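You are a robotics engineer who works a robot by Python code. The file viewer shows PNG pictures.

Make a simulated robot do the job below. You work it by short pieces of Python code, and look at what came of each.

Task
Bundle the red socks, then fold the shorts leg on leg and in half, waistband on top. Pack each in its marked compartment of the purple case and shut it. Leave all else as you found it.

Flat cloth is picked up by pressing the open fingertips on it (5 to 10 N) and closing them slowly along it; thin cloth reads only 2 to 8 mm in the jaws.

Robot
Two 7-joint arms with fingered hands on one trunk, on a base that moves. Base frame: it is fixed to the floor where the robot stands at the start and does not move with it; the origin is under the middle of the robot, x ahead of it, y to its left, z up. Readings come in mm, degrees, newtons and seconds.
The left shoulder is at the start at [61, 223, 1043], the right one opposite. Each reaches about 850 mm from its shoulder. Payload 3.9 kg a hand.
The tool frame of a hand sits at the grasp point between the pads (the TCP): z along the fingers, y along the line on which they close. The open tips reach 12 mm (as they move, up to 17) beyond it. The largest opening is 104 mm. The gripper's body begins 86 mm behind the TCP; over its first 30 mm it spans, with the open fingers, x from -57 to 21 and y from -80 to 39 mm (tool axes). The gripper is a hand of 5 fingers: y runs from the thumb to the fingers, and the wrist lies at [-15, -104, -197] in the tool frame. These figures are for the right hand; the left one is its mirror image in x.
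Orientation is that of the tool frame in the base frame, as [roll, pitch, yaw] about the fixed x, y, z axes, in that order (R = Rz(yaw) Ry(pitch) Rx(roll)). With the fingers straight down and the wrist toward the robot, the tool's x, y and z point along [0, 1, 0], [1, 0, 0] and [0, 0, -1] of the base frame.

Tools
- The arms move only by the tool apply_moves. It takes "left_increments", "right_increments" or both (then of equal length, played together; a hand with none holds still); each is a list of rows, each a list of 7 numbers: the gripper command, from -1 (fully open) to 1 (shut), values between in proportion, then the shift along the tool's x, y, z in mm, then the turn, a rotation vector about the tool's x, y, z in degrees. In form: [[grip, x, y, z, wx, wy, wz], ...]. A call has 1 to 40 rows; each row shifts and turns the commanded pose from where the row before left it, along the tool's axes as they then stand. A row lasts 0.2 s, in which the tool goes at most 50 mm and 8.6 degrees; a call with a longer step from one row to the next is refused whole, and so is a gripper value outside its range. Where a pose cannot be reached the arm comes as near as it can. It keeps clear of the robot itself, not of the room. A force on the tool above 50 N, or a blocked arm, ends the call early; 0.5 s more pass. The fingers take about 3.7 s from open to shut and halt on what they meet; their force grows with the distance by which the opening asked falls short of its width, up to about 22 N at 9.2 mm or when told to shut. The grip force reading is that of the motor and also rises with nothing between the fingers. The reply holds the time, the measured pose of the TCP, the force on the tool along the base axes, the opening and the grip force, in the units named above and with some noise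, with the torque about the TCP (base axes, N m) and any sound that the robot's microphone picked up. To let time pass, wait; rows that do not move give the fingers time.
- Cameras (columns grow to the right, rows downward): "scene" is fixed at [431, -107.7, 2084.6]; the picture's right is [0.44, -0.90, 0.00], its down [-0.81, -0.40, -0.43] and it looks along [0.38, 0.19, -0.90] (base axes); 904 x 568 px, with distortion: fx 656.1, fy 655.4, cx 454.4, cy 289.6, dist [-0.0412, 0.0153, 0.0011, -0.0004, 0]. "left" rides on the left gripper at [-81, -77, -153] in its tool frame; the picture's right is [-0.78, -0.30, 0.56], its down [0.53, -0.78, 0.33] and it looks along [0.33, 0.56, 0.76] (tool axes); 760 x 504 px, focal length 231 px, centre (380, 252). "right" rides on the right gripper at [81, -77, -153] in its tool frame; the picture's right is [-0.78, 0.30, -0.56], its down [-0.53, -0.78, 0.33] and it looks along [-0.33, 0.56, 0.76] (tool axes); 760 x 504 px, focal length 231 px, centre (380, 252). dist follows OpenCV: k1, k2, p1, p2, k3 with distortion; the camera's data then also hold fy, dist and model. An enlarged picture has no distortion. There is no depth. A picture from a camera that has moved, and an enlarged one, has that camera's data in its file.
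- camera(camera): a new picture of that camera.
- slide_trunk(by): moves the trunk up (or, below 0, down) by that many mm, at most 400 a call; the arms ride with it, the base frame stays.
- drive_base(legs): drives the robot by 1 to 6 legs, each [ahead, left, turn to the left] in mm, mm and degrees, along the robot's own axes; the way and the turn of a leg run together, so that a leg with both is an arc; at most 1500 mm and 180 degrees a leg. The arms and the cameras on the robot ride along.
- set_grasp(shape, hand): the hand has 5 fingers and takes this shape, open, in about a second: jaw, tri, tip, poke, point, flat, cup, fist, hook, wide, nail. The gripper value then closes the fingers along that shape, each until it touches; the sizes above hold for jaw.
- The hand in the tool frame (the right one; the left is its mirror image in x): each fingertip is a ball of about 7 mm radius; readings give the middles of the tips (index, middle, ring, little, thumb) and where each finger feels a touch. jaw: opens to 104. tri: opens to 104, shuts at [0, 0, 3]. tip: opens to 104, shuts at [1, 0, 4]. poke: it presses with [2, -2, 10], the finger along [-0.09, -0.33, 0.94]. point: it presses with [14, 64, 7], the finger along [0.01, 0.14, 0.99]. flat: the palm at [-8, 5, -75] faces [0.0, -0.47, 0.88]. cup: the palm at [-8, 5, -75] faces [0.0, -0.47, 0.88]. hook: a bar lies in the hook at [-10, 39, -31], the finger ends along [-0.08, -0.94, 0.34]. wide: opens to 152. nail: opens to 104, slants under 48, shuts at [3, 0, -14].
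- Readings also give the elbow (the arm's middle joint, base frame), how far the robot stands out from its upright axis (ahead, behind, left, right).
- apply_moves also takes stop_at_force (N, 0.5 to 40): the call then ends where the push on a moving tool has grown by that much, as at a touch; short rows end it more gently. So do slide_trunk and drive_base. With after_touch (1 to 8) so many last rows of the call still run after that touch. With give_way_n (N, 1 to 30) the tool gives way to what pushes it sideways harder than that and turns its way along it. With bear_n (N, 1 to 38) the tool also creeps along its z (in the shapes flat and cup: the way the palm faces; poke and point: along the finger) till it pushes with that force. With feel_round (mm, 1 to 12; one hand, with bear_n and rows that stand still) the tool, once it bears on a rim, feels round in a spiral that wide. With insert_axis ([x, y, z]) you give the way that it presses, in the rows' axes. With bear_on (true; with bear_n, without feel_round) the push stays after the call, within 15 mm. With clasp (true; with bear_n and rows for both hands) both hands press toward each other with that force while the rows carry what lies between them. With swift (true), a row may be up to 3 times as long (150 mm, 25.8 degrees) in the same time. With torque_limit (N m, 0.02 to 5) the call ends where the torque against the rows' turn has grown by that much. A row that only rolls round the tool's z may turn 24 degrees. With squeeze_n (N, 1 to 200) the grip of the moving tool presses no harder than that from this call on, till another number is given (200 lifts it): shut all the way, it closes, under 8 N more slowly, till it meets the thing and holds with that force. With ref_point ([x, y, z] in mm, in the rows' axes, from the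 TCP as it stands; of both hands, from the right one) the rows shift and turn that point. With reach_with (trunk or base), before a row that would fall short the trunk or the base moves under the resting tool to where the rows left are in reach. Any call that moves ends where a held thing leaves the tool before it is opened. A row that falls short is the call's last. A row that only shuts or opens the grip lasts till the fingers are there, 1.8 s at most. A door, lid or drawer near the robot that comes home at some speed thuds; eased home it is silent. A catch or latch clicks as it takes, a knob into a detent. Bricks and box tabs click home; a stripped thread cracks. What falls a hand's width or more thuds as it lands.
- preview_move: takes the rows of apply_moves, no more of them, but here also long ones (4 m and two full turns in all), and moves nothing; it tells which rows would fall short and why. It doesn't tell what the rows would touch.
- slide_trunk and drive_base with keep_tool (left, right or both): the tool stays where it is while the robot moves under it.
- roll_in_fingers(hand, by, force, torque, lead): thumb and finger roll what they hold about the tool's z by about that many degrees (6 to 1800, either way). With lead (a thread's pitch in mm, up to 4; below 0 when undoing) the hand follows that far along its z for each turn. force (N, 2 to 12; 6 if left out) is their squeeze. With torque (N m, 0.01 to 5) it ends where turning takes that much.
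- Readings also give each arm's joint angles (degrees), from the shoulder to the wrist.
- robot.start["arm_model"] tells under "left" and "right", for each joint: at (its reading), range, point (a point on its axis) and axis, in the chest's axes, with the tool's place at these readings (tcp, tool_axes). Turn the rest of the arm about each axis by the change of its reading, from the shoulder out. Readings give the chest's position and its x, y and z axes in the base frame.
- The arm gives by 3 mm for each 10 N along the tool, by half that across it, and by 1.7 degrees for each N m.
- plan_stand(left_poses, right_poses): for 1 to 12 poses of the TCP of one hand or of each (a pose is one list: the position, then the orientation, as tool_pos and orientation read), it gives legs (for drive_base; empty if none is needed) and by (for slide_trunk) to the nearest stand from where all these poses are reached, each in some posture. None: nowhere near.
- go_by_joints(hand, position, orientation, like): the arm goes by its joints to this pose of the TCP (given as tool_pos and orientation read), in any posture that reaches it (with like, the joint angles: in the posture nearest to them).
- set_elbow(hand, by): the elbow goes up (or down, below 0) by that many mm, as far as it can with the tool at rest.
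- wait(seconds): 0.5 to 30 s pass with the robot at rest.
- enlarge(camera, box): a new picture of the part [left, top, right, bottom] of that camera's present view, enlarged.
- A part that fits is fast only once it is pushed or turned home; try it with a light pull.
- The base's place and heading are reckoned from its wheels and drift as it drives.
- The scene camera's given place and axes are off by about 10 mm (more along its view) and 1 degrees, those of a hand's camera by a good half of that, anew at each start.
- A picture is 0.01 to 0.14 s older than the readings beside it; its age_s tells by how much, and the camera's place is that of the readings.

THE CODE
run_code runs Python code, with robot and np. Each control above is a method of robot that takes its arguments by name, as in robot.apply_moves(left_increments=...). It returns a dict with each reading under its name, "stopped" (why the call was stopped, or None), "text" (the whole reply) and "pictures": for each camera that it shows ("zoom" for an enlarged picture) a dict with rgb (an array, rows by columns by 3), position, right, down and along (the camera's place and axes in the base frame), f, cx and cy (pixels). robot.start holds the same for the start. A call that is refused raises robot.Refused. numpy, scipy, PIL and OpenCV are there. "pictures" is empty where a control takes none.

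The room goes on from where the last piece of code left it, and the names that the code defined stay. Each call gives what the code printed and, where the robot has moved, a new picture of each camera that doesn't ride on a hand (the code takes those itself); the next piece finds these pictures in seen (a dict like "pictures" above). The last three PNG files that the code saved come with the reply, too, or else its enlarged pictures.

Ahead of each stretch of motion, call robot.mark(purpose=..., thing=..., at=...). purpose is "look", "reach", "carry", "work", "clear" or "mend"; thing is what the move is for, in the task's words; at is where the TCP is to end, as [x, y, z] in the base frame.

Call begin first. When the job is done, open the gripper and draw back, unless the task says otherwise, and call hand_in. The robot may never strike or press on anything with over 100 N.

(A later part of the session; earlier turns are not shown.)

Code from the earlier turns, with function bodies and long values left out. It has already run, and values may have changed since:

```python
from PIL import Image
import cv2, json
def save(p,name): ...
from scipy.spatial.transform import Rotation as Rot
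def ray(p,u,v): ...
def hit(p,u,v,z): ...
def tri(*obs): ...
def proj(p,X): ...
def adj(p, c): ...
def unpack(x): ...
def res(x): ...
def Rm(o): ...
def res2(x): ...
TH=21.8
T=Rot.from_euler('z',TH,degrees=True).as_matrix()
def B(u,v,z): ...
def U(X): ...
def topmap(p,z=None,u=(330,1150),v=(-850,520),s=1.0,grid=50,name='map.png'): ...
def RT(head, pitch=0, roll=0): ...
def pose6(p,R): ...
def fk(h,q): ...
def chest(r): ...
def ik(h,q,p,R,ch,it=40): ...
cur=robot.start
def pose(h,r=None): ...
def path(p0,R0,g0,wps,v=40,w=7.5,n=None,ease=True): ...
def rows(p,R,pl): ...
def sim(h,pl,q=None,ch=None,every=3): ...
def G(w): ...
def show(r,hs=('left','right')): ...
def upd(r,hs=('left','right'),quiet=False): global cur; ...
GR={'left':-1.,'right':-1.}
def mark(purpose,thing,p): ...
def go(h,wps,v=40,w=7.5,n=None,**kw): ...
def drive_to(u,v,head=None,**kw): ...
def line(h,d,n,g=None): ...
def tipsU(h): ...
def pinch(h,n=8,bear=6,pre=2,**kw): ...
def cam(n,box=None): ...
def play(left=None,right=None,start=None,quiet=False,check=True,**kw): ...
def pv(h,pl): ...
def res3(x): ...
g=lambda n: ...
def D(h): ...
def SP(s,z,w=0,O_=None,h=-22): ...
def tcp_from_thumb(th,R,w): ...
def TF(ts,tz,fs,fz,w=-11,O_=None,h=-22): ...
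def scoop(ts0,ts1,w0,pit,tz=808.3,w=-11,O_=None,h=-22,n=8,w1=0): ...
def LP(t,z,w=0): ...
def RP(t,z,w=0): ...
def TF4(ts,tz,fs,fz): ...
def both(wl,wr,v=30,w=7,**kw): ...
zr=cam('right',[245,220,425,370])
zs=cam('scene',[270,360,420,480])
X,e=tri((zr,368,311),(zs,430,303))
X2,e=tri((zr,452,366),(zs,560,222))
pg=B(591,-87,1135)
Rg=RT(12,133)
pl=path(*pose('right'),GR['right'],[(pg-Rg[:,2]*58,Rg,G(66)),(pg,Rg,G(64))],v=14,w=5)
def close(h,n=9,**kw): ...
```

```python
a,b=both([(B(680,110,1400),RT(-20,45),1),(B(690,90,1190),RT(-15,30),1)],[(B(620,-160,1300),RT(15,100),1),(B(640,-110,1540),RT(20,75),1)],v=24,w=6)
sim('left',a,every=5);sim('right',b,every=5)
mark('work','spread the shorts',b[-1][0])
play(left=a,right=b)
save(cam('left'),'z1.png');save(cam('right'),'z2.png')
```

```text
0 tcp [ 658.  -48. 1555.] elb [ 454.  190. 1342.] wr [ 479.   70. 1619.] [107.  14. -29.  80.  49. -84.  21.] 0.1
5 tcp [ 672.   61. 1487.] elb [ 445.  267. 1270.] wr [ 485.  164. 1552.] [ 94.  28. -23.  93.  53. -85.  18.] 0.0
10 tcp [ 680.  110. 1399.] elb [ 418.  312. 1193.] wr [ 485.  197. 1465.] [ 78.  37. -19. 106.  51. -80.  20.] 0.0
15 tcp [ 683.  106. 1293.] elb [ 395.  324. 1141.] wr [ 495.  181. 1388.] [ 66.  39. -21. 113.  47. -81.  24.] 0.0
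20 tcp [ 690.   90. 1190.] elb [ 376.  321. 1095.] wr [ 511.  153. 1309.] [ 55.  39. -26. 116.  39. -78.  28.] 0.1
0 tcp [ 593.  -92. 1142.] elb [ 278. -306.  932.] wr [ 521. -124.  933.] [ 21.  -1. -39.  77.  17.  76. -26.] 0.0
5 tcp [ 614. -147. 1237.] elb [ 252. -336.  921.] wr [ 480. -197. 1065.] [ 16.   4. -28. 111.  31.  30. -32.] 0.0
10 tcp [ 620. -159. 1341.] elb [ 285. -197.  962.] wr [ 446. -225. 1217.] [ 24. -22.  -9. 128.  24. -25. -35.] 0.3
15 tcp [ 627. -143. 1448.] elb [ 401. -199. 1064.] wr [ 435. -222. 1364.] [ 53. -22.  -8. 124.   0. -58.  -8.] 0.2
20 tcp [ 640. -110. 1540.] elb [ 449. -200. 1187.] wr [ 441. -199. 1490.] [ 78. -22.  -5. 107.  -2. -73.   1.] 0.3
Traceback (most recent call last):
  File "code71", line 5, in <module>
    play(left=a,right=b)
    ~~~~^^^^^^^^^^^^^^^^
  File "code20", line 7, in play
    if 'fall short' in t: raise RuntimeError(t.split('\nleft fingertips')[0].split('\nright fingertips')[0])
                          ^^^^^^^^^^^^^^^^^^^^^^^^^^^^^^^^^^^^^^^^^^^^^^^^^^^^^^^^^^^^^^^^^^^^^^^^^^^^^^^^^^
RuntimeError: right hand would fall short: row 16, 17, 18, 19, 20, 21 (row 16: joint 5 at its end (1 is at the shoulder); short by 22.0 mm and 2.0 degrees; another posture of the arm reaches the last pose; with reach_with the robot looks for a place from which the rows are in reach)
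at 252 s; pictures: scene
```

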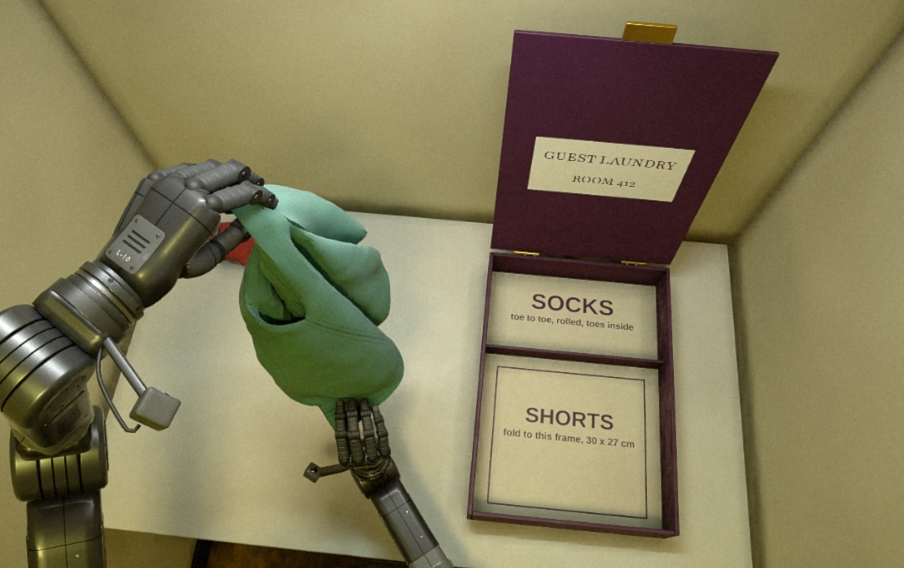

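```python
def ok(**k):
    t=robot.preview_move(**{h+'_increments':rows(*pose(h),pl) for h,pl in k.items()})['text']
    return 'ok' if 'fall short' not in t else t.split('fall short: ')[1].split('\n')[0][:130]
for h1 in (0,15,25,35,45):
  for h2 in (20,40):
    b=path(*pose('right'),1,[(B(620,-160,1300),RT(h1,100),1),(B(640,-110,1540),RT(h2,75),1)],v=24,w=6)
    print(h1,h2,ok(right=b))
```

```text
0 20 row 16, 17, 18, 19, 20 (row 16: joint 5 at its end (1 is at the shoulder); short by 25.0 mm and 4.0 degrees; another posture of th
0 40 row 15, 16, 17 (row 15: joint 5 at its end (1 is at the shoulder); short by 9.0 mm and 2.0 degrees; another posture of the arm rea
15 20 row 15, 16, 17, 18, 19, 20 (row 15: joint 5 at its end (1 is at the shoulder); short by 14.0 mm and 2.0 degrees; another posture o
15 40 ok
25 20 ok
25 40 ok
35 20 ok
35 40 ok
45 20 ok
45 40 ok
at 254 s; pictures: scene
```

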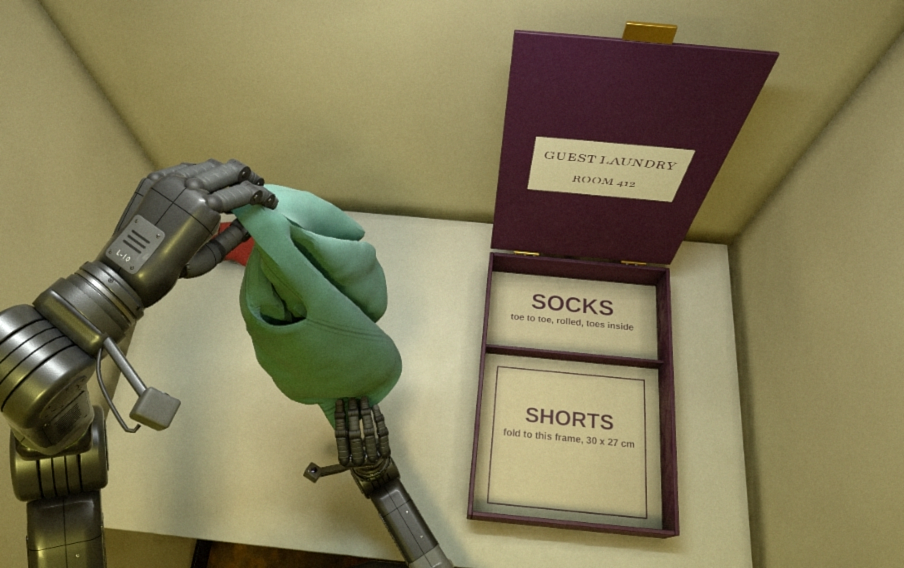

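```python
good=[]
for h1 in (20,24,28,35):
    b=path(*pose('right'),1,[(B(620,-160,1300),RT(h1,100),1),(B(640,-110,1540),RT(30,75),1)],v=24,w=6,n=21)
    t=b+[(B(640,-110,1200),RT(30,30),1),(B(640,-110,900),RT(100,0),1)]
    r1,r2=ok(right=b),ok(right=t);print(h1,r1,'|',r2)
    if r1==r2=='ok':good.append(h1)
h1=good[len(good)//2]
a,b=both([(B(680,110,1400),RT(-20,45),1),(B(690,90,1190),RT(-15,30),1)],[(B(620,-160,1300),RT(h1,100),1),(B(640,-110,1540),RT(30,75),1)],v=24,w=6)
mark('work','spread the shorts',b[-1][0])
play(left=a,right=b)
save(cam('left'),'z1.png');save(cam('right'),'z2.png')
```

```text
20 ok | ok
24 ok | ok
28 ok | ok
35 ok | ok
t 258.4 stopped None base [ 137.1 -101.7] -0.8 chest z 1233.1
left tcp [ 690.8   90.5 1191. ] z [0.48, -0.13, -0.87] y [0.84, -0.23, 0.5] F [ 0.4 -1.2 -1.4] w 10.9 gf 21.6 elb [ 376.  318. 1095.] q [ 55.  38. -25. 116.  39. -79.  27.]
right tcp [ 640.  -109.1 1540. ] z [0.83, 0.49, -0.26] y [0.23, 0.13, 0.97] F [-0.4 -0.2 -2.3] w 5.1 gf 22.4 elb [ 472. -368. 1221.] q [ 85.   9. -25. 106.  22. -63.  30.]
  > left joints allow a turn about the tool's z of: [200.0, -60.0]
  > right joints allow a turn about the tool's z of: [90.0, -200.0]
at 259 s; pictures: scene, z1.png, z2.png
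```

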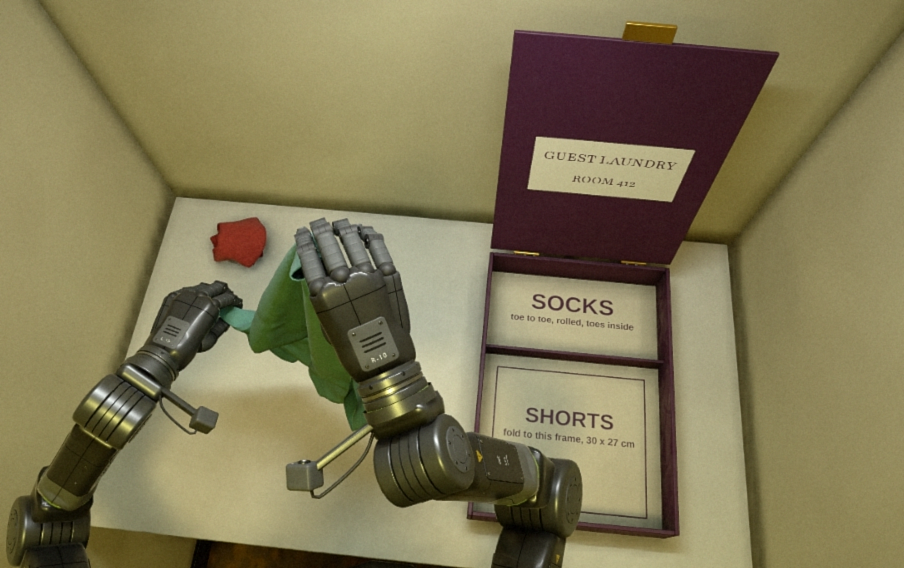

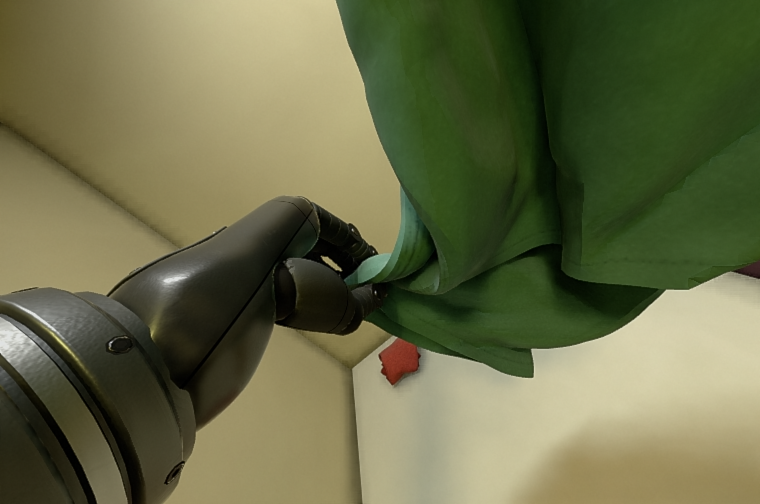

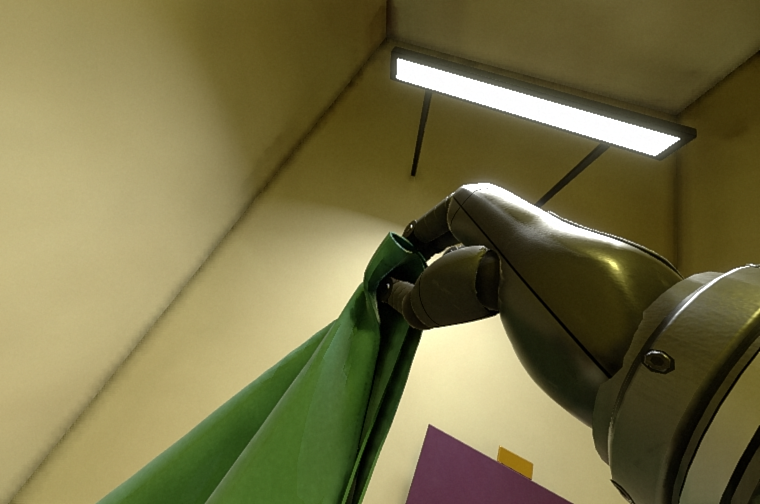

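```python
mark('clear','legs of the shorts',B(600,190,1090))
pl=path(*pose('left'),1,[(B(685,45,1120),RT(-20,10),1)],v=20)
pl+=[(pl[-1][0],pl[-1][1],1+(G(50)-1)*(i+1)/7) for i in range(7)]
pl+=path(pl[-1][0],pl[-1][1],G(50),[(B(670,120,1135),RT(-25,15),G(56)),(B(600,175,1110),RT(-25,45),G(64))],v=24)
sim('left',pl,every=6)
play(left=pl)
save(cam('left'),'z1.png');save(cam('right'),'z2.png')
```

```text
0 tcp [ 690.   87. 1186.] elb [ 379.  317. 1095.] wr [ 515.  152. 1310.] [ 55.  38. -26. 115.  39. -80.  27.] 0.1
6 tcp [ 685.   45. 1120.] elb [ 409.  281. 1101.] wr [ 561.  106. 1296.] [ 60.  31. -34. 105.  45. -90.  24.] 0.1
12 tcp [ 685.   45. 1120.] elb [ 409.  281. 1101.] wr [ 561.  106. 1296.] [ 60.  31. -34. 105.  45. -90.  24.] 0.1
18 tcp [ 666.  126. 1135.] elb [ 347.  348. 1092.] wr [ 527.  207. 1291.] [ 50.  45. -21. 111.  57. -79.  13.] 0.0
23 tcp [ 600.  175. 1110.] elb [ 168.  384. 1032.] wr [ 413.  279. 1176.] [ -1.  52.  13. 129.  60. -38.   3.] 0.0
t 265.4 stopped None base [ 137.1 -101.7] -0.8 chest z 1231.5
left tcp [ 600.   175.2 1109.7] z [0.64, -0.3, -0.71] y [0.64, -0.3, 0.71] F [ 1.3 -1.4 -1.4] w 62.7 gf 0.0 elb [ 168.  382. 1031.] q [ -1.  52.  13. 129.  60. -38.   3.]
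  > left joints allow a turn about the tool's z of: [200.0, -110.0]
at 266 s; pictures: scene, z1.png, z2.png
```

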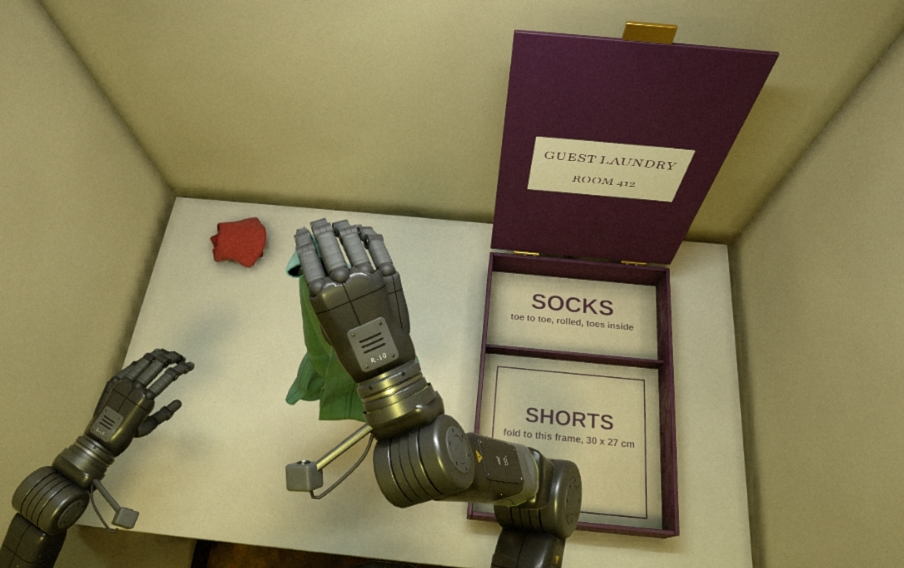

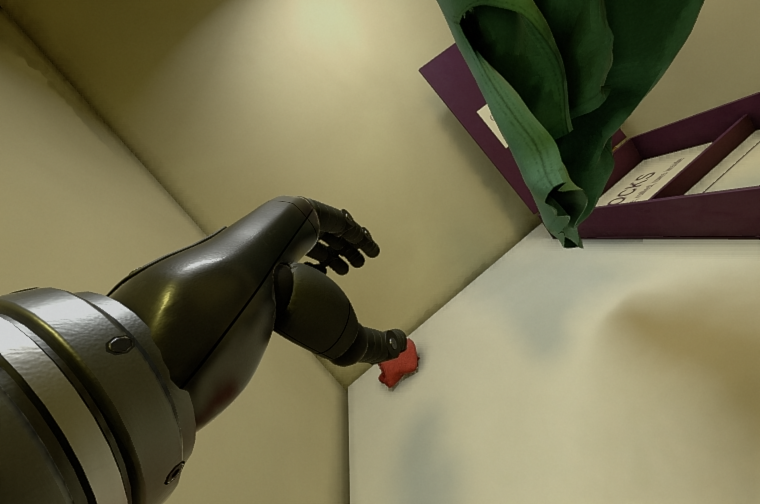

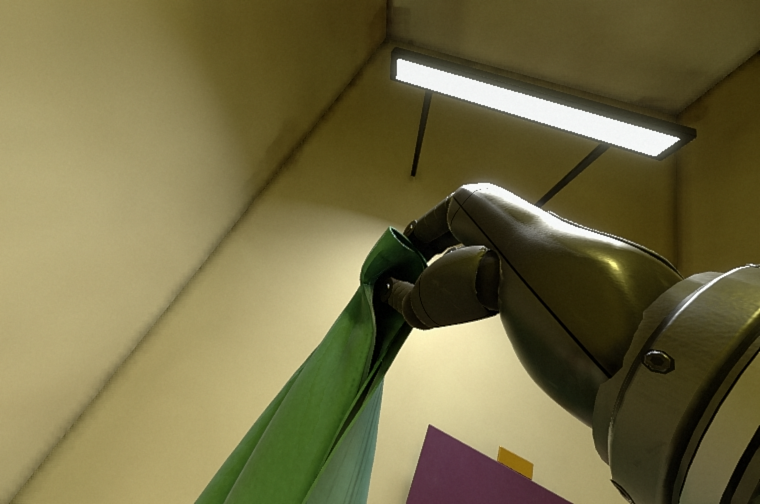

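```python
zl=cam('left',[400,0,760,260]);save(zl,'z1.png')
zs=cam('scene',[250,270,420,450]);save(zs,'z2.png')
```

```text
at 269 s; pictures: z1.png, z2.png
```

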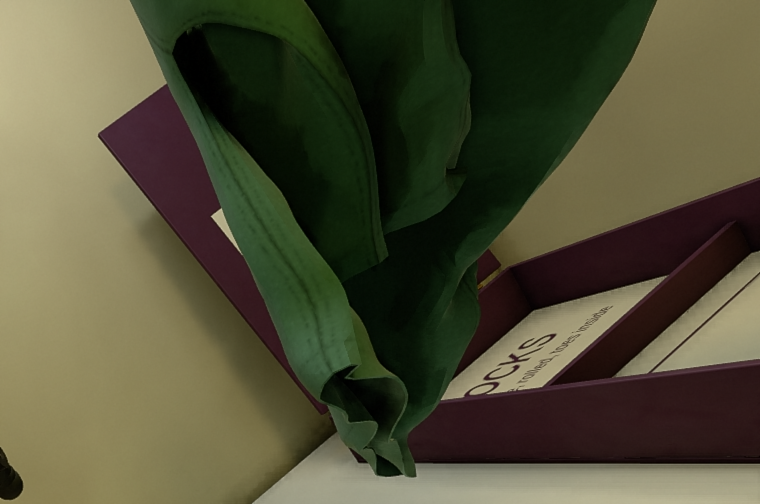

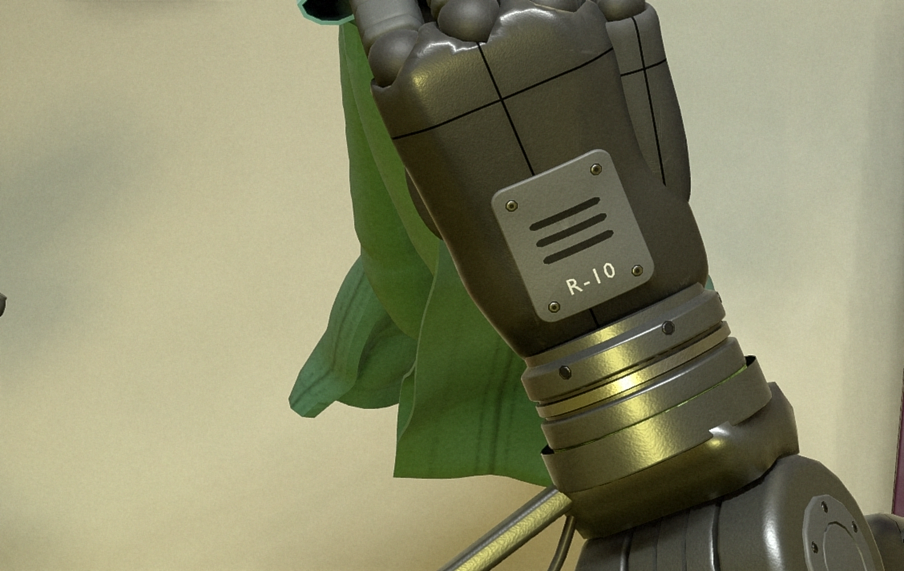

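```python
pl=path(*pose('left'),GR['left'],[(B(560,95,1150),RT(-42,68),G(64))],v=20,w=5)
q=sim('left',pl,every=2);print(ok(left=pl))
q,e,pts_=ik('left',q,pl[-1][0],pl[-1][1],chest(cur))
if U(pts_[3])[1]<395:
    mark('reach','hem corner of the shorts',pl[-1][0]);play(left=pl)
    pL=cam('left');save(pL,'z1.png')
```

```text
0 tcp [ 598.  171. 1112.] elb [ 166.  383. 1029.] wr [ 411.  279. 1172.] [ -2.  51.  13. 129.  61. -37.   1.] 0.3
2 tcp [ 586.  148. 1123.] elb [ 155.  382. 1027.] wr [ 405.  274. 1159.] [ -5.  51.  12. 130.  69. -28.  -6.] 0.0
4 tcp [ 574.  122. 1136.] elb [ 147.  388. 1035.] wr [ 403.  266. 1143.] [ -7.  53.   9. 130.  85. -17. -22.] 0.2
6 tcp [ 562.  100. 1148.] elb [ 150.  360. 1002.] wr [ 404.  257. 1130.] [ -5.  45.   9. 130. 104. -20. -45.] 0.0
7 tcp [ 560.   95. 1150.] elb [151. 350. 992.] wr [ 405.  255. 1127.] [ -5.  43.   9. 130. 105. -22. -47.] 0.0
ok
t 272.9 stopped None base [ 137.2 -101.6] -0.8 chest z 1231.5
left tcp [ 560.    95.7 1150. ] z [0.69, -0.62, -0.37] y [0.27, -0.25, 0.93] F [ 1.9 -1.8 -1.9] w 62.7 gf 0.1 elb [151. 341. 987.] q [ -5.  41.  10. 130. 106. -23. -48.]
  > left joints allow a turn about the tool's z of: [200.0, 0.0]
at 273 s; pictures: scene, z1.png
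```

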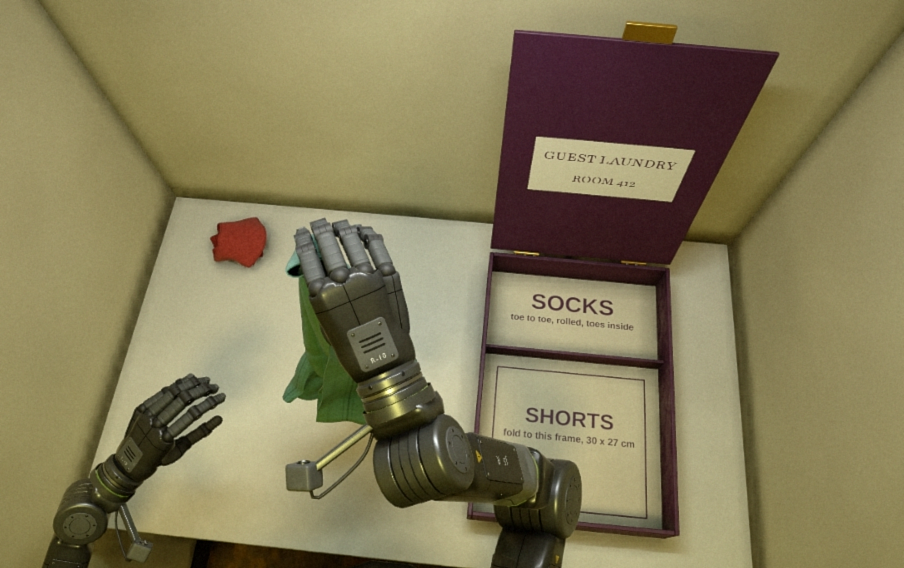

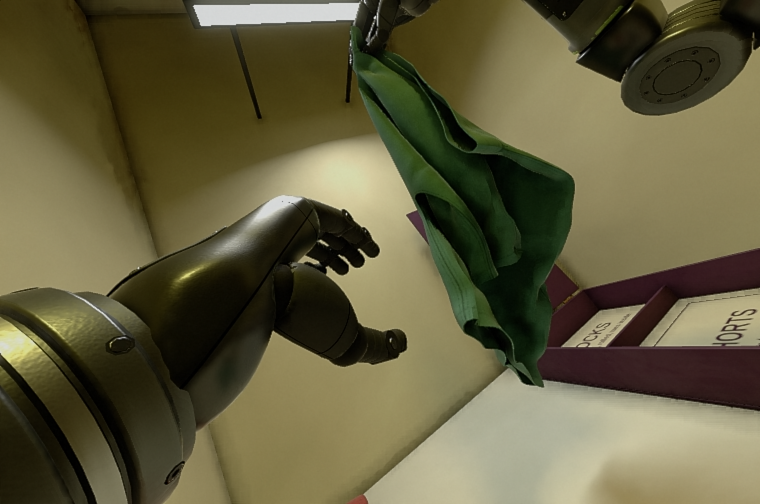

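```python
def upright(p,target,f=900,W=700,H=900,name=None):
    o=np.array(p['position']);a=np.array(target,float)-o;a/=np.linalg.norm(a)
    r=np.cross(a,[0,0,1.]);r/=np.linalg.norm(r);d=np.cross(a,r)
    q=dict(position=o,right=r,down=d,along=a,f=f,cx=W/2,cy=H/2)
    xx,yy=np.meshgrid((np.arange(W)-W/2)/f,(np.arange(H)-H/2)/f)
    X=o+100*(a+xx[...,None]*r+yy[...,None]*d)
    uv=proj(p,X.reshape(-1,3)).reshape(H,W,2).astype(np.float32)
    im=cv2.remap(np.ascontiguousarray(p['rgb']).astype(np.uint8),uv[...,0],uv[...,1],cv2.INTER_CUBIC)
    q['rgb']=im
    if name: Image.fromarray(bright(im)).save(name)
    return q
def bright(im,g=.6): return (255*(np.asarray(im)/255.)**g).astype(np.uint8)
z1=cam('left',[330,10,600,230]);u1=upright(z1,B(630,-100,1340),f=800,W=700,H=800,name='z1.png')
z2=cam('left',[390,160,610,395]);u2=upright(z2,B(640,-100,1060),f=900,W=700,H=800,name='z2.png')
zs=cam('scene',[250,270,420,450]);save(zs,'z3.png')
```

```text
at 273 s; pictures: z1.png, z2.png, z3.png
```

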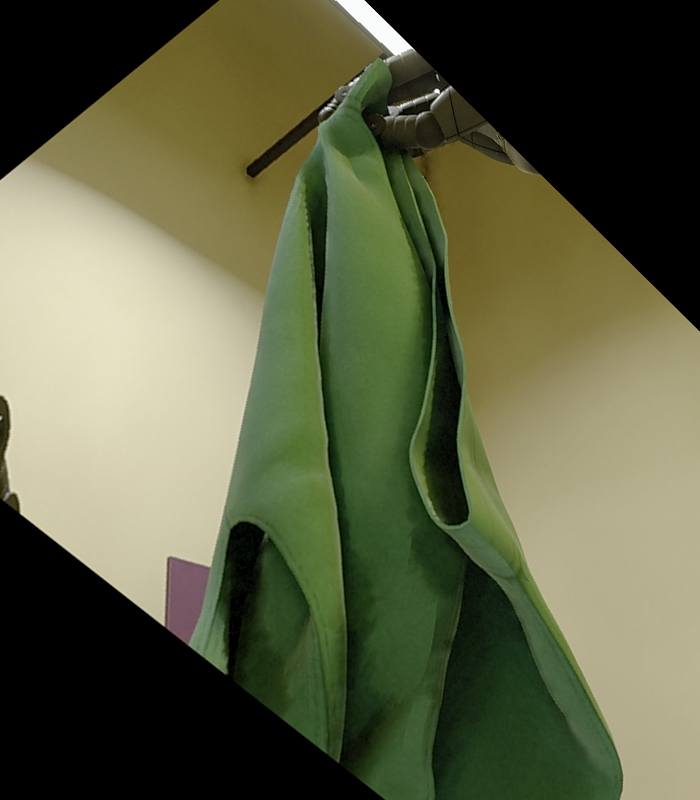

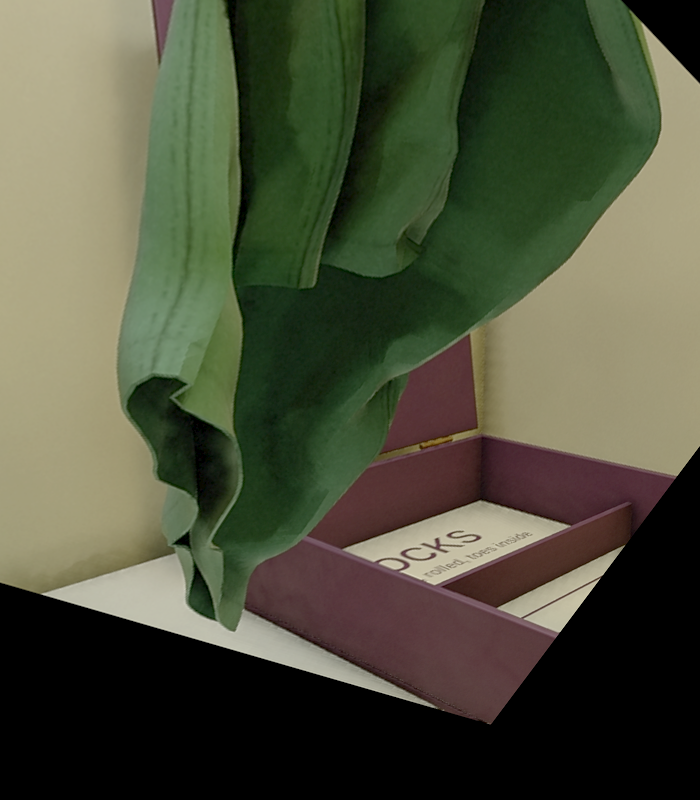

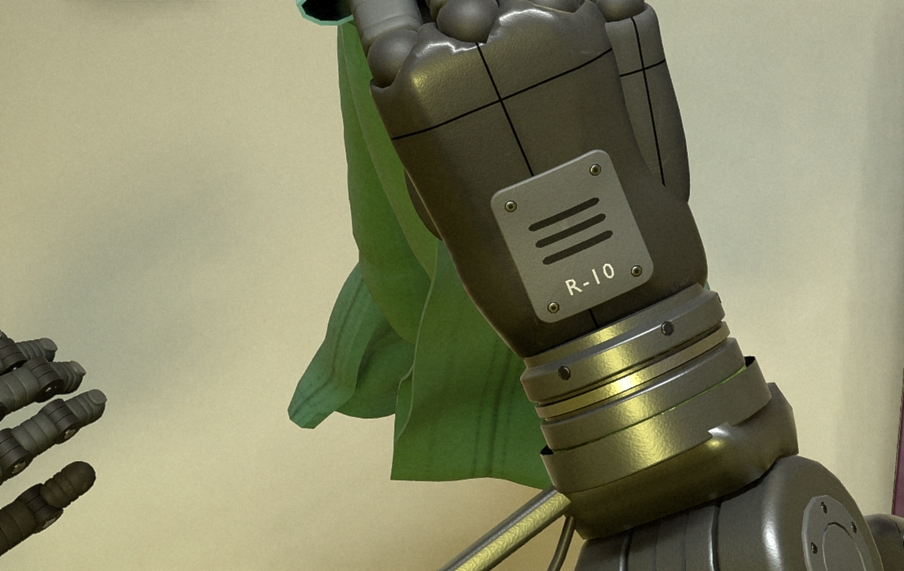

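```python
X,e=tri((u1,455,525),(zs,392,478));print('W1',U(X),e,np.linalg.norm(X-pose('right')[0]))
for n,a_,b_ in(('H2',(400,270),(456,200)),('H2notch',(402,240),(450,171)),('I2',(314,287),(386,259)),('H1',(234,630),(414,476)),('I1',(150,378),(335,372))):
    X,e=tri((u2,*a_),(zl,*b_));print(n,U(X),e,np.linalg.norm(X-pose('right')[0]))
X,e=tri((u2,150,378),(zs,300,420));print('I1',U(X),e,np.linalg.norm(X-pose('right')[0]))
print(U(u2['position']),U(zl['position']))
for n,uv in(('H2',(410,265)),('I2',(314,287)),('out',(456,150)),('panel corner',(660,130))):
    o,d=ray(u2,*uv);print(n,[U(o+d*t).round() for t in(280,320,360,400,440)])
```

```text
W1 [ 542.6  -69.7 1239.4] [4.3 4.3] 317.98874698050474
H2 [ 616.2 -102.9 1113.4] [0.4 0.4] 426.93114018514945
H2notch [ 612.6 -101.1 1126.2] [1.2 1.2] 414.40677788192187
I2 [ 638.1  -78.4 1107.1] [0.5 0.5] 433.6926342065403
H1 [ 728.7 -106.3  927.7] [2.7 2.7] 618.5173892800493
I1 [ 599.1   19.  1091. ] [1.1 1.1] 468.30445287838194
I1 [ 597.8   15.8 1088.5] [4.3 4.3] 470.0209944570729
[ 384.2  155.  1136. ] [ 422.4  176.4 1163.1]
H2 [array([ 569.,  -55., 1120.]), array([ 595.,  -85., 1117.]), array([ 621., -115., 1115.]), array([ 648., -145., 1113.]), array([ 674., -175., 1110.])]
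I2 [array([ 590.,  -34., 1113.]), array([ 619.,  -61., 1110.]), array([ 648.,  -88., 1106.]), array([ 678., -115., 1103.]), array([ 707., -142., 1100.])]
out [array([ 559.,  -63., 1154.]), array([ 583.,  -95., 1156.]), array([ 608., -126., 1159.]), array([ 633., -157., 1161.]), array([ 658., -188., 1164.])]
panel corner [array([ 510.,  -94., 1158.]), array([ 528., -130., 1162.]), array([ 546., -165., 1165.]), array([ 564., -201., 1168.]), array([ 582., -237., 1171.])]
at 273 s; pictures: none, as the robot has not moved
```

```python
def epi(pa,uva,pb,curve):
    """point seen at uva in pa that lies on polyline 'curve' in pb"""
    o,d=ray(pa,*uva);ts=np.linspace(100,1400,2600);uv=proj(pb,o+ts[:,None]*d)
    cv=np.concatenate([np.linspace(a,b,60) for a,b in zip(curve,curve[1:])])
    dd=np.linalg.norm(uv[:,None]-cv[None],axis=2).min(1);i=dd.argmin()
    return o+ts[i]*d,dd[i]
for n,uv,cv in(('waist outer',(460,440),[(392,478),(397,385),(425,300),(437,245)]),('waist outer2',(463,370),[(392,478),(397,385),(425,300),(437,245)]),
               ('waist inner',(412,450),[(397,385),(412,365),(420,330)]),('W1',(460,525),[(392,478),(397,440)]),
               ('outseam',(522,570),[(392,478),(480,480),(550,487)]),('outseam2',(490,548),[(392,478),(480,480),(550,487)])):
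    X,e=epi(u1,uv,zs,cv);print(n,U(X),round(e,1))
X,e=tri((u1,522,570),(zs,490,480));print(U(X),e)
```

```text
waist outer [ 549.9  -80.  1281.3] 0.5
waist outer2 [ 550.4  -86.9 1317.5] 0.2
waist inner [ 577.3  -83.4 1287.5] 0.3
W1 [ 548.   -73.2 1243. ] 0.4
outseam [ 543.1 -104.5 1232.2] 0.7
outseam2 [ 541.1  -81.1 1234.5] 0.6
[ 545.1 -111.  1233.8] [1.7 1.7]
at 273 s; pictures: none, as the robot has not moved
```

```python
def RZY(z,y):
    z=np.array(z,float);z/=np.linalg.norm(z);y=np.array(y,float);y-=z*(y@z);y/=np.linalg.norm(y)
    return T@np.array([np.cross(y,z),y,z]).T
Rg=RZY((.25,-.94,.2),(1,.25,0));pg=B(561,-103,1264)
pl=path(*pose('left'),GR['left'],[(pg-Rg[:,2]*75,Rg,G(54))],v=20,w=6)
sim('left',pl+[(pg,Rg,0)],every=3);print(ok(left=pl+[(pg,Rg,0)]))
mark('reach','second waistband corner',pg)
play(left=pl)
save(cam('left',[280,140,540,380]),'z1.png');zs=cam('scene',[220,330,400,480]);save(zs,'z2.png')
```

```text
0 tcp [ 560.   93. 1152.] elb [152. 348. 990.] wr [ 405.  253. 1127.] [ -4.  42.   9. 130. 105. -22. -45.] 0.2
3 tcp [ 557.   73. 1168.] elb [ 166.  396. 1047.] wr [ 406.  235. 1139.] [ -2.  56.  -1. 132.  96.  -6. -16.] 0.1
6 tcp [ 554.   50. 1185.] elb [ 197.  434. 1130.] wr [ 405.  214. 1151.] [ 14.  72. -25. 135. 120.  14. -17.] 0.0
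9 tcp [ 551.   28. 1202.] elb [ 219.  431. 1135.] wr [ 403.  192. 1162.] [ 27.  71. -36. 137. 141.  19. -19.] 0.0
12 tcp [ 547.    6. 1220.] elb [ 243.  423. 1129.] wr [ 400.  168. 1174.] [ 35.  68. -43. 139. 157.  24. -19.] 0.0
15 tcp [ 544.  -16. 1237.] elb [ 272.  415. 1139.] wr [ 396.  143. 1186.] [ 48.  66. -55. 141. 163.  31.  -7.] 0.3
18 tcp [ 542.  -32. 1249.] elb [ 297.  411. 1164.] wr [ 392.  125. 1195.] [ 63.  64. -69. 142. 163.  37.   8.] 0.3
19 tcp [ 561. -103. 1264.] elb [ 383.  356. 1203.] wr [ 411.   54. 1210.] [ 84.  49. -88. 137. 163.  51.  13.] 7.6
ok
t 275.0 stopped stopped in row 6 (left hand): the arm was blocked (forearm on something outside); the commanded pose is now the measured one base [ 137.2 -101.6] -0.8 chest z 1231.5
left tcp [ 556.7   68.  1168.3] z [0.57, -0.75, -0.34] y [0.46, -0.05, 0.89] F [ 1.4 -1.9 -1.6] w 61.4 gf 0.0 elb [ 169.  405. 1066.] q [ -1.  60.  -4. 133. 100.  -1. -17.]
  > left joints allow a turn about the tool's z of: [0.0, -30.0]
  > the left forearm leant on something, up to 64 N
  > stops so far: 1
  > stopped in row 6 (left hand): the arm was blocked (forearm on something outside); the commanded pose is now the measured one
at 275 s; pictures: scene, z1.png, z2.png
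```

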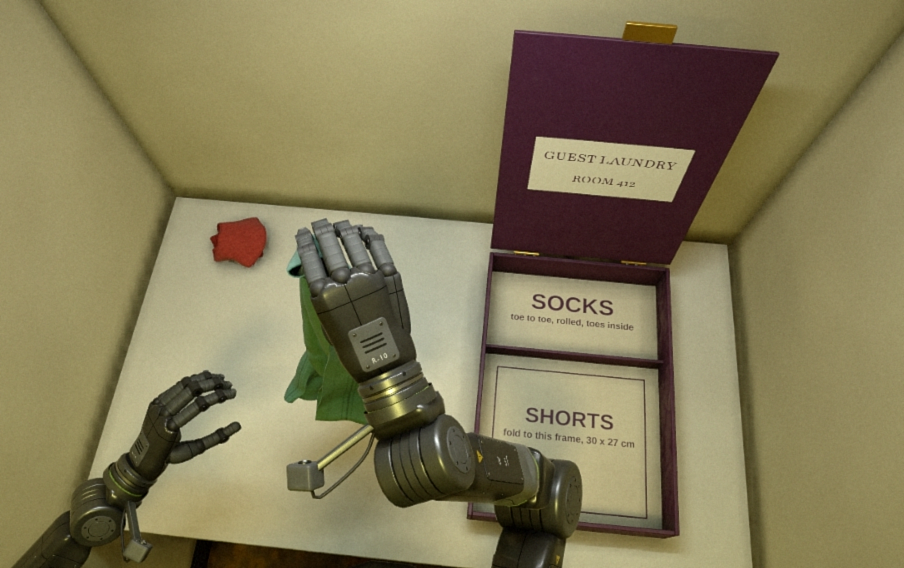

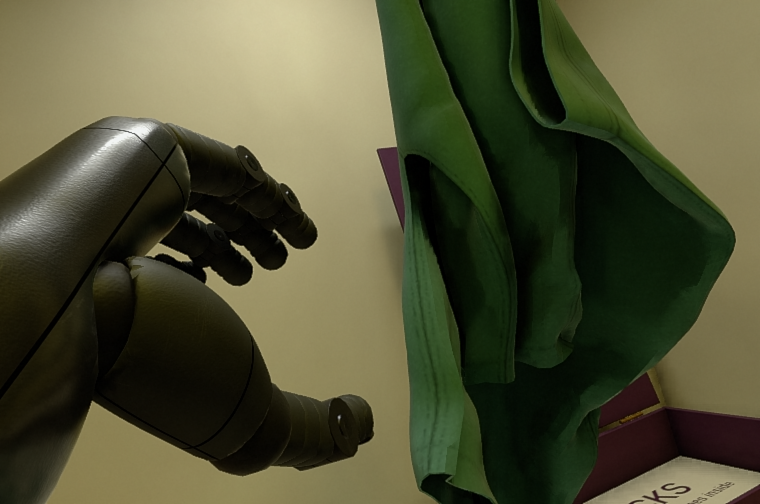

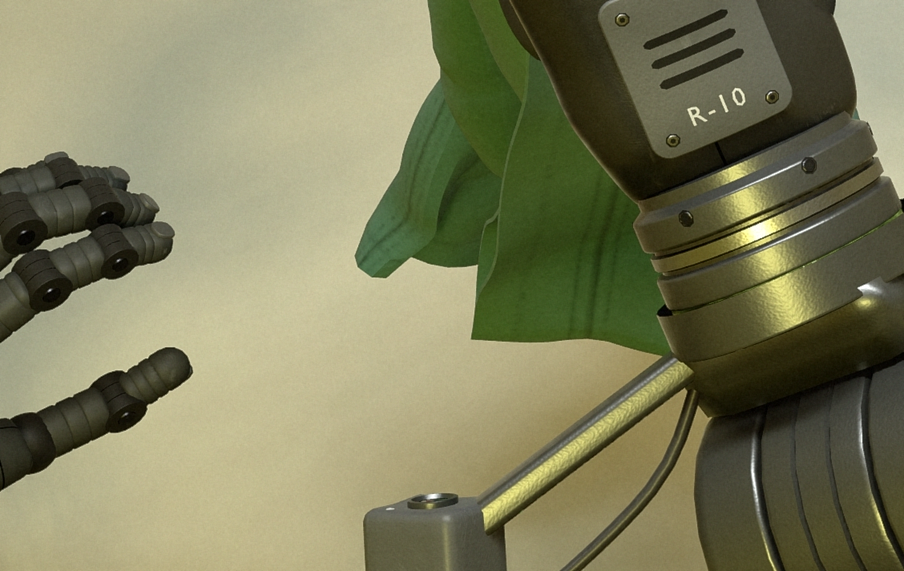

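```python
GR['left']=G(61)
def chest_at(u,v,head,dz=0):
    x,y,a=cur['robot x, y, heading'];p,R=chest(cur);Rz=Rot.from_euler('z',head+TH-a,degrees=True).as_matrix()
    return B(u,v,dz)+Rz@(p-np.array([x,y,0])),Rz@R
def track(h,pl,q=None,ch=None):
    q=cur[h+'_joint angles'] if q is None else q;E=[];Wr=[];Q=[];er=[]
    for i,(p,R,g) in enumerate(pl):
        chi=ch[i] if isinstance(ch,list) else (ch or chest(cur))
        q,e,pts=ik(h,q,p,R,chi);E.append(U(pts[3]));Wr.append(U(pts[5]));Q.append(q);er.append(e)
    return np.array(E),np.array(Wr),np.array(Q),np.array(er)
def clear(h,pl,q=None,ch=None):
    E,Wr,Q,er=track(h,pl,q,ch);bad=[]
    pts=np.concatenate([E*(1-f)+Wr*f for f in np.linspace(0,1,7)])
    if pts[:,1].max()>375: bad.append('left wall %d'%pts[:,1].max())
    if pts[:,1].min()<-740: bad.append('right wall %d'%pts[:,1].min())
    m=pts[:,0]>335
    if m.any() and pts[m,2].min()<872: bad.append('table %d'%pts[m,2].min())
    m=(pts[:,0]>415)&(pts[:,1]<-225)&(pts[:,1]>-715)
    if m.any() and pts[m,2].min()<958: bad.append('case %d'%pts[m,2].min())
    return bad,E,Wr,Q,er
_play2=play
def play(left=None,right=None,guard=True,**kw):
    if guard:
        for h,pl in(('left',left),('right',right)):
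            if pl is not None:
                bad=clear(h,pl)[0]
                if bad: raise RuntimeError(h+' arm guard: '+str(bad))
    return _play2(left=left,right=right,**kw)
def simdrive(u,v,head,hs=('left','right'),n=12):
    x,y,a=cur['robot x, y, heading'];u0,v0,_=U([x,y,0]);h0=a-TH
    chs=[chest_at(u0+(u-u0)*f,v0+(v-v0)*f,h0+(head-h0)*f) for f in np.linspace(0,1,n+1)[1:]];out={}
    for h in hs:
        bad,E,Wr,Q,er=clear(h,[(*pose(h),0)]*n,ch=chs);out[h]=Q[-1]
        print(h,bad,'elbow v',E[::2,1].round(),'end',E[-1].round(),Q[-1].round(),'err',er.max().round(1))
    return out,chs[-1]
for tgt in((70,-220,0),(60,-200,-10),(40,-180,0)):
    print(tgt);qs,chn=simdrive(*tgt)
    pl=path(*pose('left'),GR['left'],[(pg-Rg[:,2]*75,Rg,G(54)),(pg,Rg,0)],v=20,w=6)
    bad,E,Wr,Q,er=clear('left',pl,qs['left'],chn);print(bad,E[:,1].max(),E[-1].round(),Q[-1].round(),er.max())
```

```text
(70, -220, 0)
left [] elbow v [372. 335. 306. 281. 259. 238.] end [138. 228. 997.] [ 10.  42.  13. 107. 120. -38. -40.] err 0.1
right [] elbow v [-369. -374. -379. -383. -388. -393.] end [ 408. -395. 1239.] [ 89.  -6. -32.  82.   8. -50.  33.] err 0.3
[] 317.15459821163614 [ 229.  295. 1186.] [ 71.  65. -72. 123. 160.  19.  19.] 0.2902677157761223
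(60, -200, -10)
left ['left wall 376'] elbow v [377. 344. 318. 295. 274. 255.] end [140. 245. 995.] [ -6.  42.  29. 114. 119. -35. -38.] err 0.2
right [] elbow v [-369. -375. -380. -384. -388. -391.] end [ 361. -392. 1251.] [ 91. -13. -33.  73.  14. -40.  31.] err 0.0
[] 336.6673250568142 [ 253.  312. 1185.] [ 58.  75. -58. 130. 163.  25.  15.] 0.2904829292381997
(40, -180, 0)
left ['left wall 381'] elbow v [382. 351. 328. 307. 288. 270.] end [ 138.  261. 1000.] [ 17.  41.   3. 106. 115. -32. -38.] err 0.1
right [] elbow v [-368. -371. -373. -376. -378. -380.] end [ 381. -381. 1237.] [ 88.  -1. -30.  80.  15. -45.  28.] err 0.3
[] 345.776011708106 [ 245.  307. 1198.] [ 80.  56. -81. 118. 158.  24.  21.] 0.22572167548138422
at 275 s; pictures: none, as the robot has not moved
```

```python
mark('mend','clear the left elbow from the wall',pose('left')[0])
drive_to(70,-220,0,keep_tool='both')
for zz,yy in(((.25,-.94,.2),(1,.25,0)),((0,-1,.1),(1,0,0)),((0,-1,0),(1,0,.3)),((.1,-1,-.2),(1,0,.2)),((-.1,-1,0),(1,0,0))):
    Rg=RZY(zz,yy)
    pl=path(*pose('left'),GR['left'],[(pg-Rg[:,2]*75,Rg,G(54)),(pg,Rg,0)],v=20,w=6)
    bad,E,Wr,Q,er=clear('left',pl);print(zz,yy,bad,E[:,1].max().round(),E[-1].round(),Q[-1].round(),er.max().round(1),ok(left=pl))
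```

```text
t 278.7 stopped None base [  70.4 -219.5] 0.6 chest z 1231.1
left tcp [ 555.    70.8 1168.3] z [0.58, -0.74, -0.34] y [0.46, -0.04, 0.89] F [ 1.4 -1.9 -1.6] w 61.4 gf 0.2 elb [134. 229. 998.] q [  9.  42.  13. 108. 120. -38. -40.]
right tcp [ 638.6 -106.6 1538.6] z [0.83, 0.49, -0.26] y [0.23, 0.13, 0.97] F [-0.4 -0.1 -2.6] w 5.1 gf 22.5 elb [ 409. -395. 1239.] q [ 89.  -6. -32.  82.   9. -50.  32.]
  > the left forearm leant on something, up to 5 N
  > stops so far: 1
(0.25, -0.94, 0.2) (1, 0.25, 0) [] 318.0 [ 230.  295. 1185.] [ 72.  65. -72. 123. 161.  20.  18.] 0.2 ok
(0, -1, 0.1) (1, 0, 0) [] 295.0 [ 236.  282. 1145.] [ 58.  59. -49. 112. 113. -15.  61.] 0.1 ok
(0, -1, 0) (1, 0, 0.3) [] 280.0 [ 241.  264. 1107.] [ 49.  54. -37. 110. 118. -18.  34.] 0.3 ok
(0.1, -1, -0.2) (1, 0, 0.2) [] 312.0 [ 240.  283. 1155.] [ 61.  60. -46. 115.  84. -24.  73.] 0.3 ok
(-0.1, -1, 0) (1, 0, 0) [] 293.0 [ 251.  268. 1130.] [ 56.  55. -41. 107. 116. -30.  54.] 0.3 ok
at 279 s; pictures: scene
```

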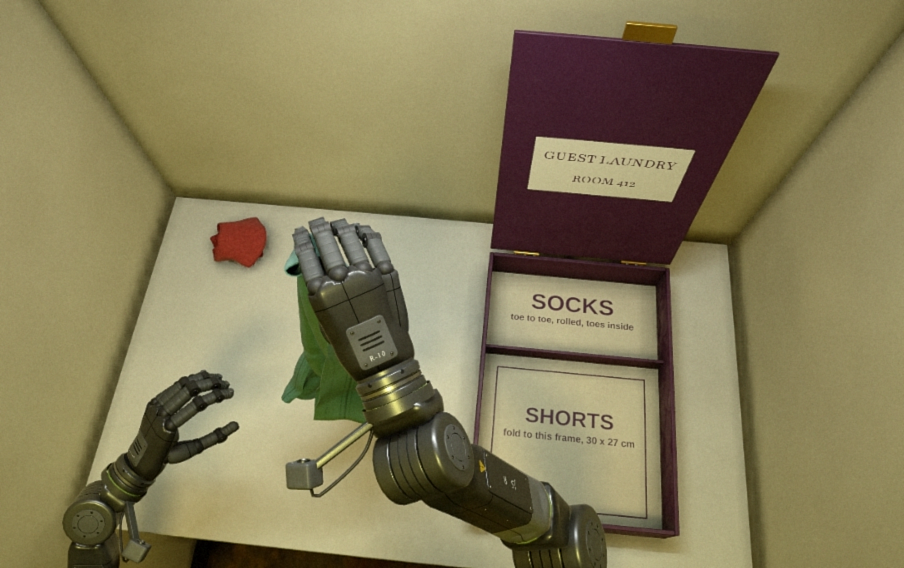

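```python
Rg=RZY((.08,-1,.05),(1,0,.15));pg=B(560,-101,1263)
mark('reach','second waistband corner',pg)
pl=path(*pose('left'),GR['left'],[(pg-Rg[:,2]*80-B(8,0,0),Rg,G(52))],v=20,w=6)
play(left=pl)
zl=cam('left',[300,150,540,370]);save(zl,'z1.png');zs=cam('scene',[220,330,400,480]);save(zs,'z2.png')
print(proj(zl,B(547,-72,1241)),proj(zs,B(547,-72,1241)))
```

```text
t 282.5 stopped None base [  70.4 -219.5] 0.6 chest z 1230.3
left tcp [ 545.7  -20.6 1258.3] z [0.08, -1.0, 0.05] y [0.99, 0.08, 0.14] F [ 1.6 -1.7 -0.8] w 52.8 gf 0.2 elb [ 175.  298. 1121.] q [ 35.  65. -23. 113. 130. -21.  34.]
  > left joints allow a turn about the tool's z of: [180.0, -160.0]
  > stops so far: 1
[[339.7 384.6]] [[476.6 321.6]]
at 283 s; pictures: scene, z1.png, z2.png
```

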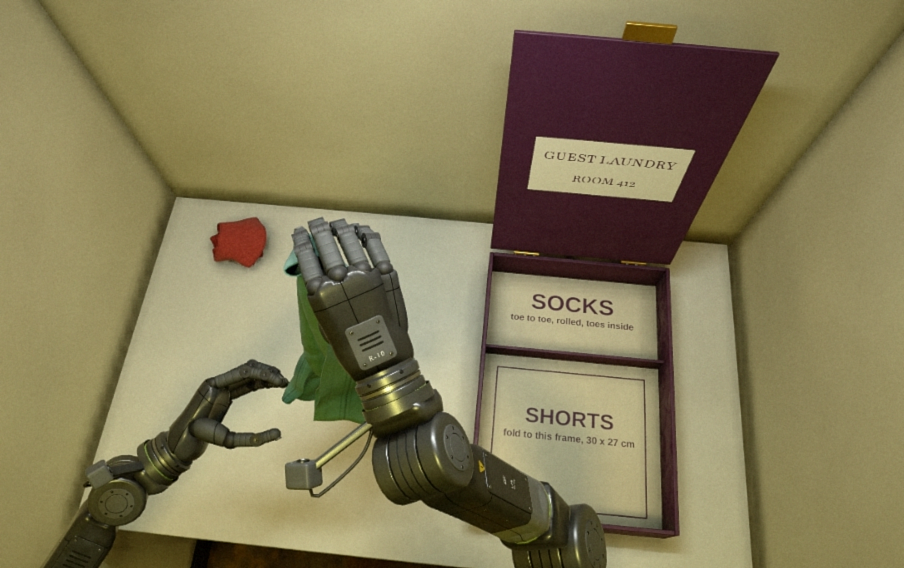

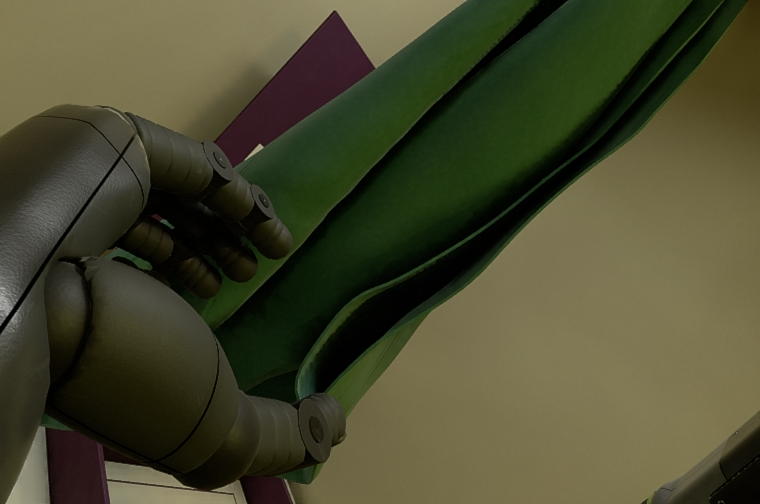

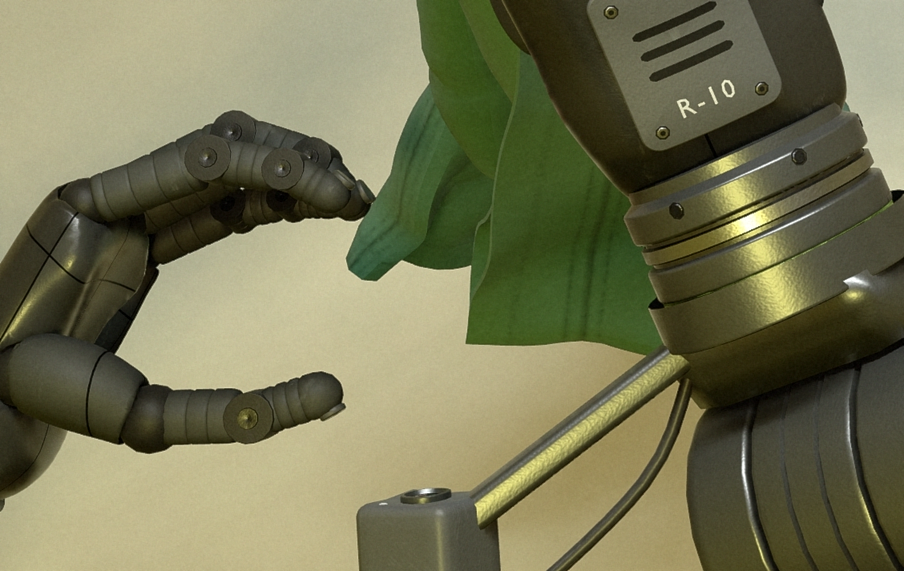

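```python
pg=B(556,-100,1260)
go('left',[(pg-Rg[:,2]*40,Rg,G(52)),(pg,Rg,G(52))],v=14)
save(cam('left',[300,150,540,370]),'z3.png')
close('left',n=8)
save(cam('left',[300,150,540,370]),'z1.png');save(cam('scene',[220,330,400,480]),'z2.png')
```

```text
t 285.2 stopped None base [  70.4 -219.5] 0.6 chest z 1230.4
left tcp [ 556.4 -100.9 1260.5] z [0.08, -1.0, 0.05] y [0.99, 0.08, 0.15] F [ 1.6 -1.6 -0.6] w 52.8 gf 0.0 elb [ 224.  295. 1182.] q [ 69.  65. -66. 116. 107.  -1.  62.]
  > left joints allow a turn about the tool's z of: [0.0, 0.0]
  > stops so far: 1
t 288.8 stopped None base [  70.4 -219.5] 0.6 chest z 1230.4
left tcp [ 556.4 -100.7 1260.8] z [0.08, -1.0, 0.05] y [0.99, 0.08, 0.15] F [ 1.7 -1.7  0. ] w 7.7 gf 22.2 elb [ 224.  295. 1182.] q [ 69.  65. -66. 116. 107.  -1.  62.]
  > left_mean force: [2.04, -1.01, -0.51]
  > right_mean force: [-0.21, -0.35, -2.77]
  > left joints allow a turn about the tool's z of: [0.0, 0.0]
  > stops so far: 1
at 289 s; pictures: scene, z3.png, z1.png, z2.png
```

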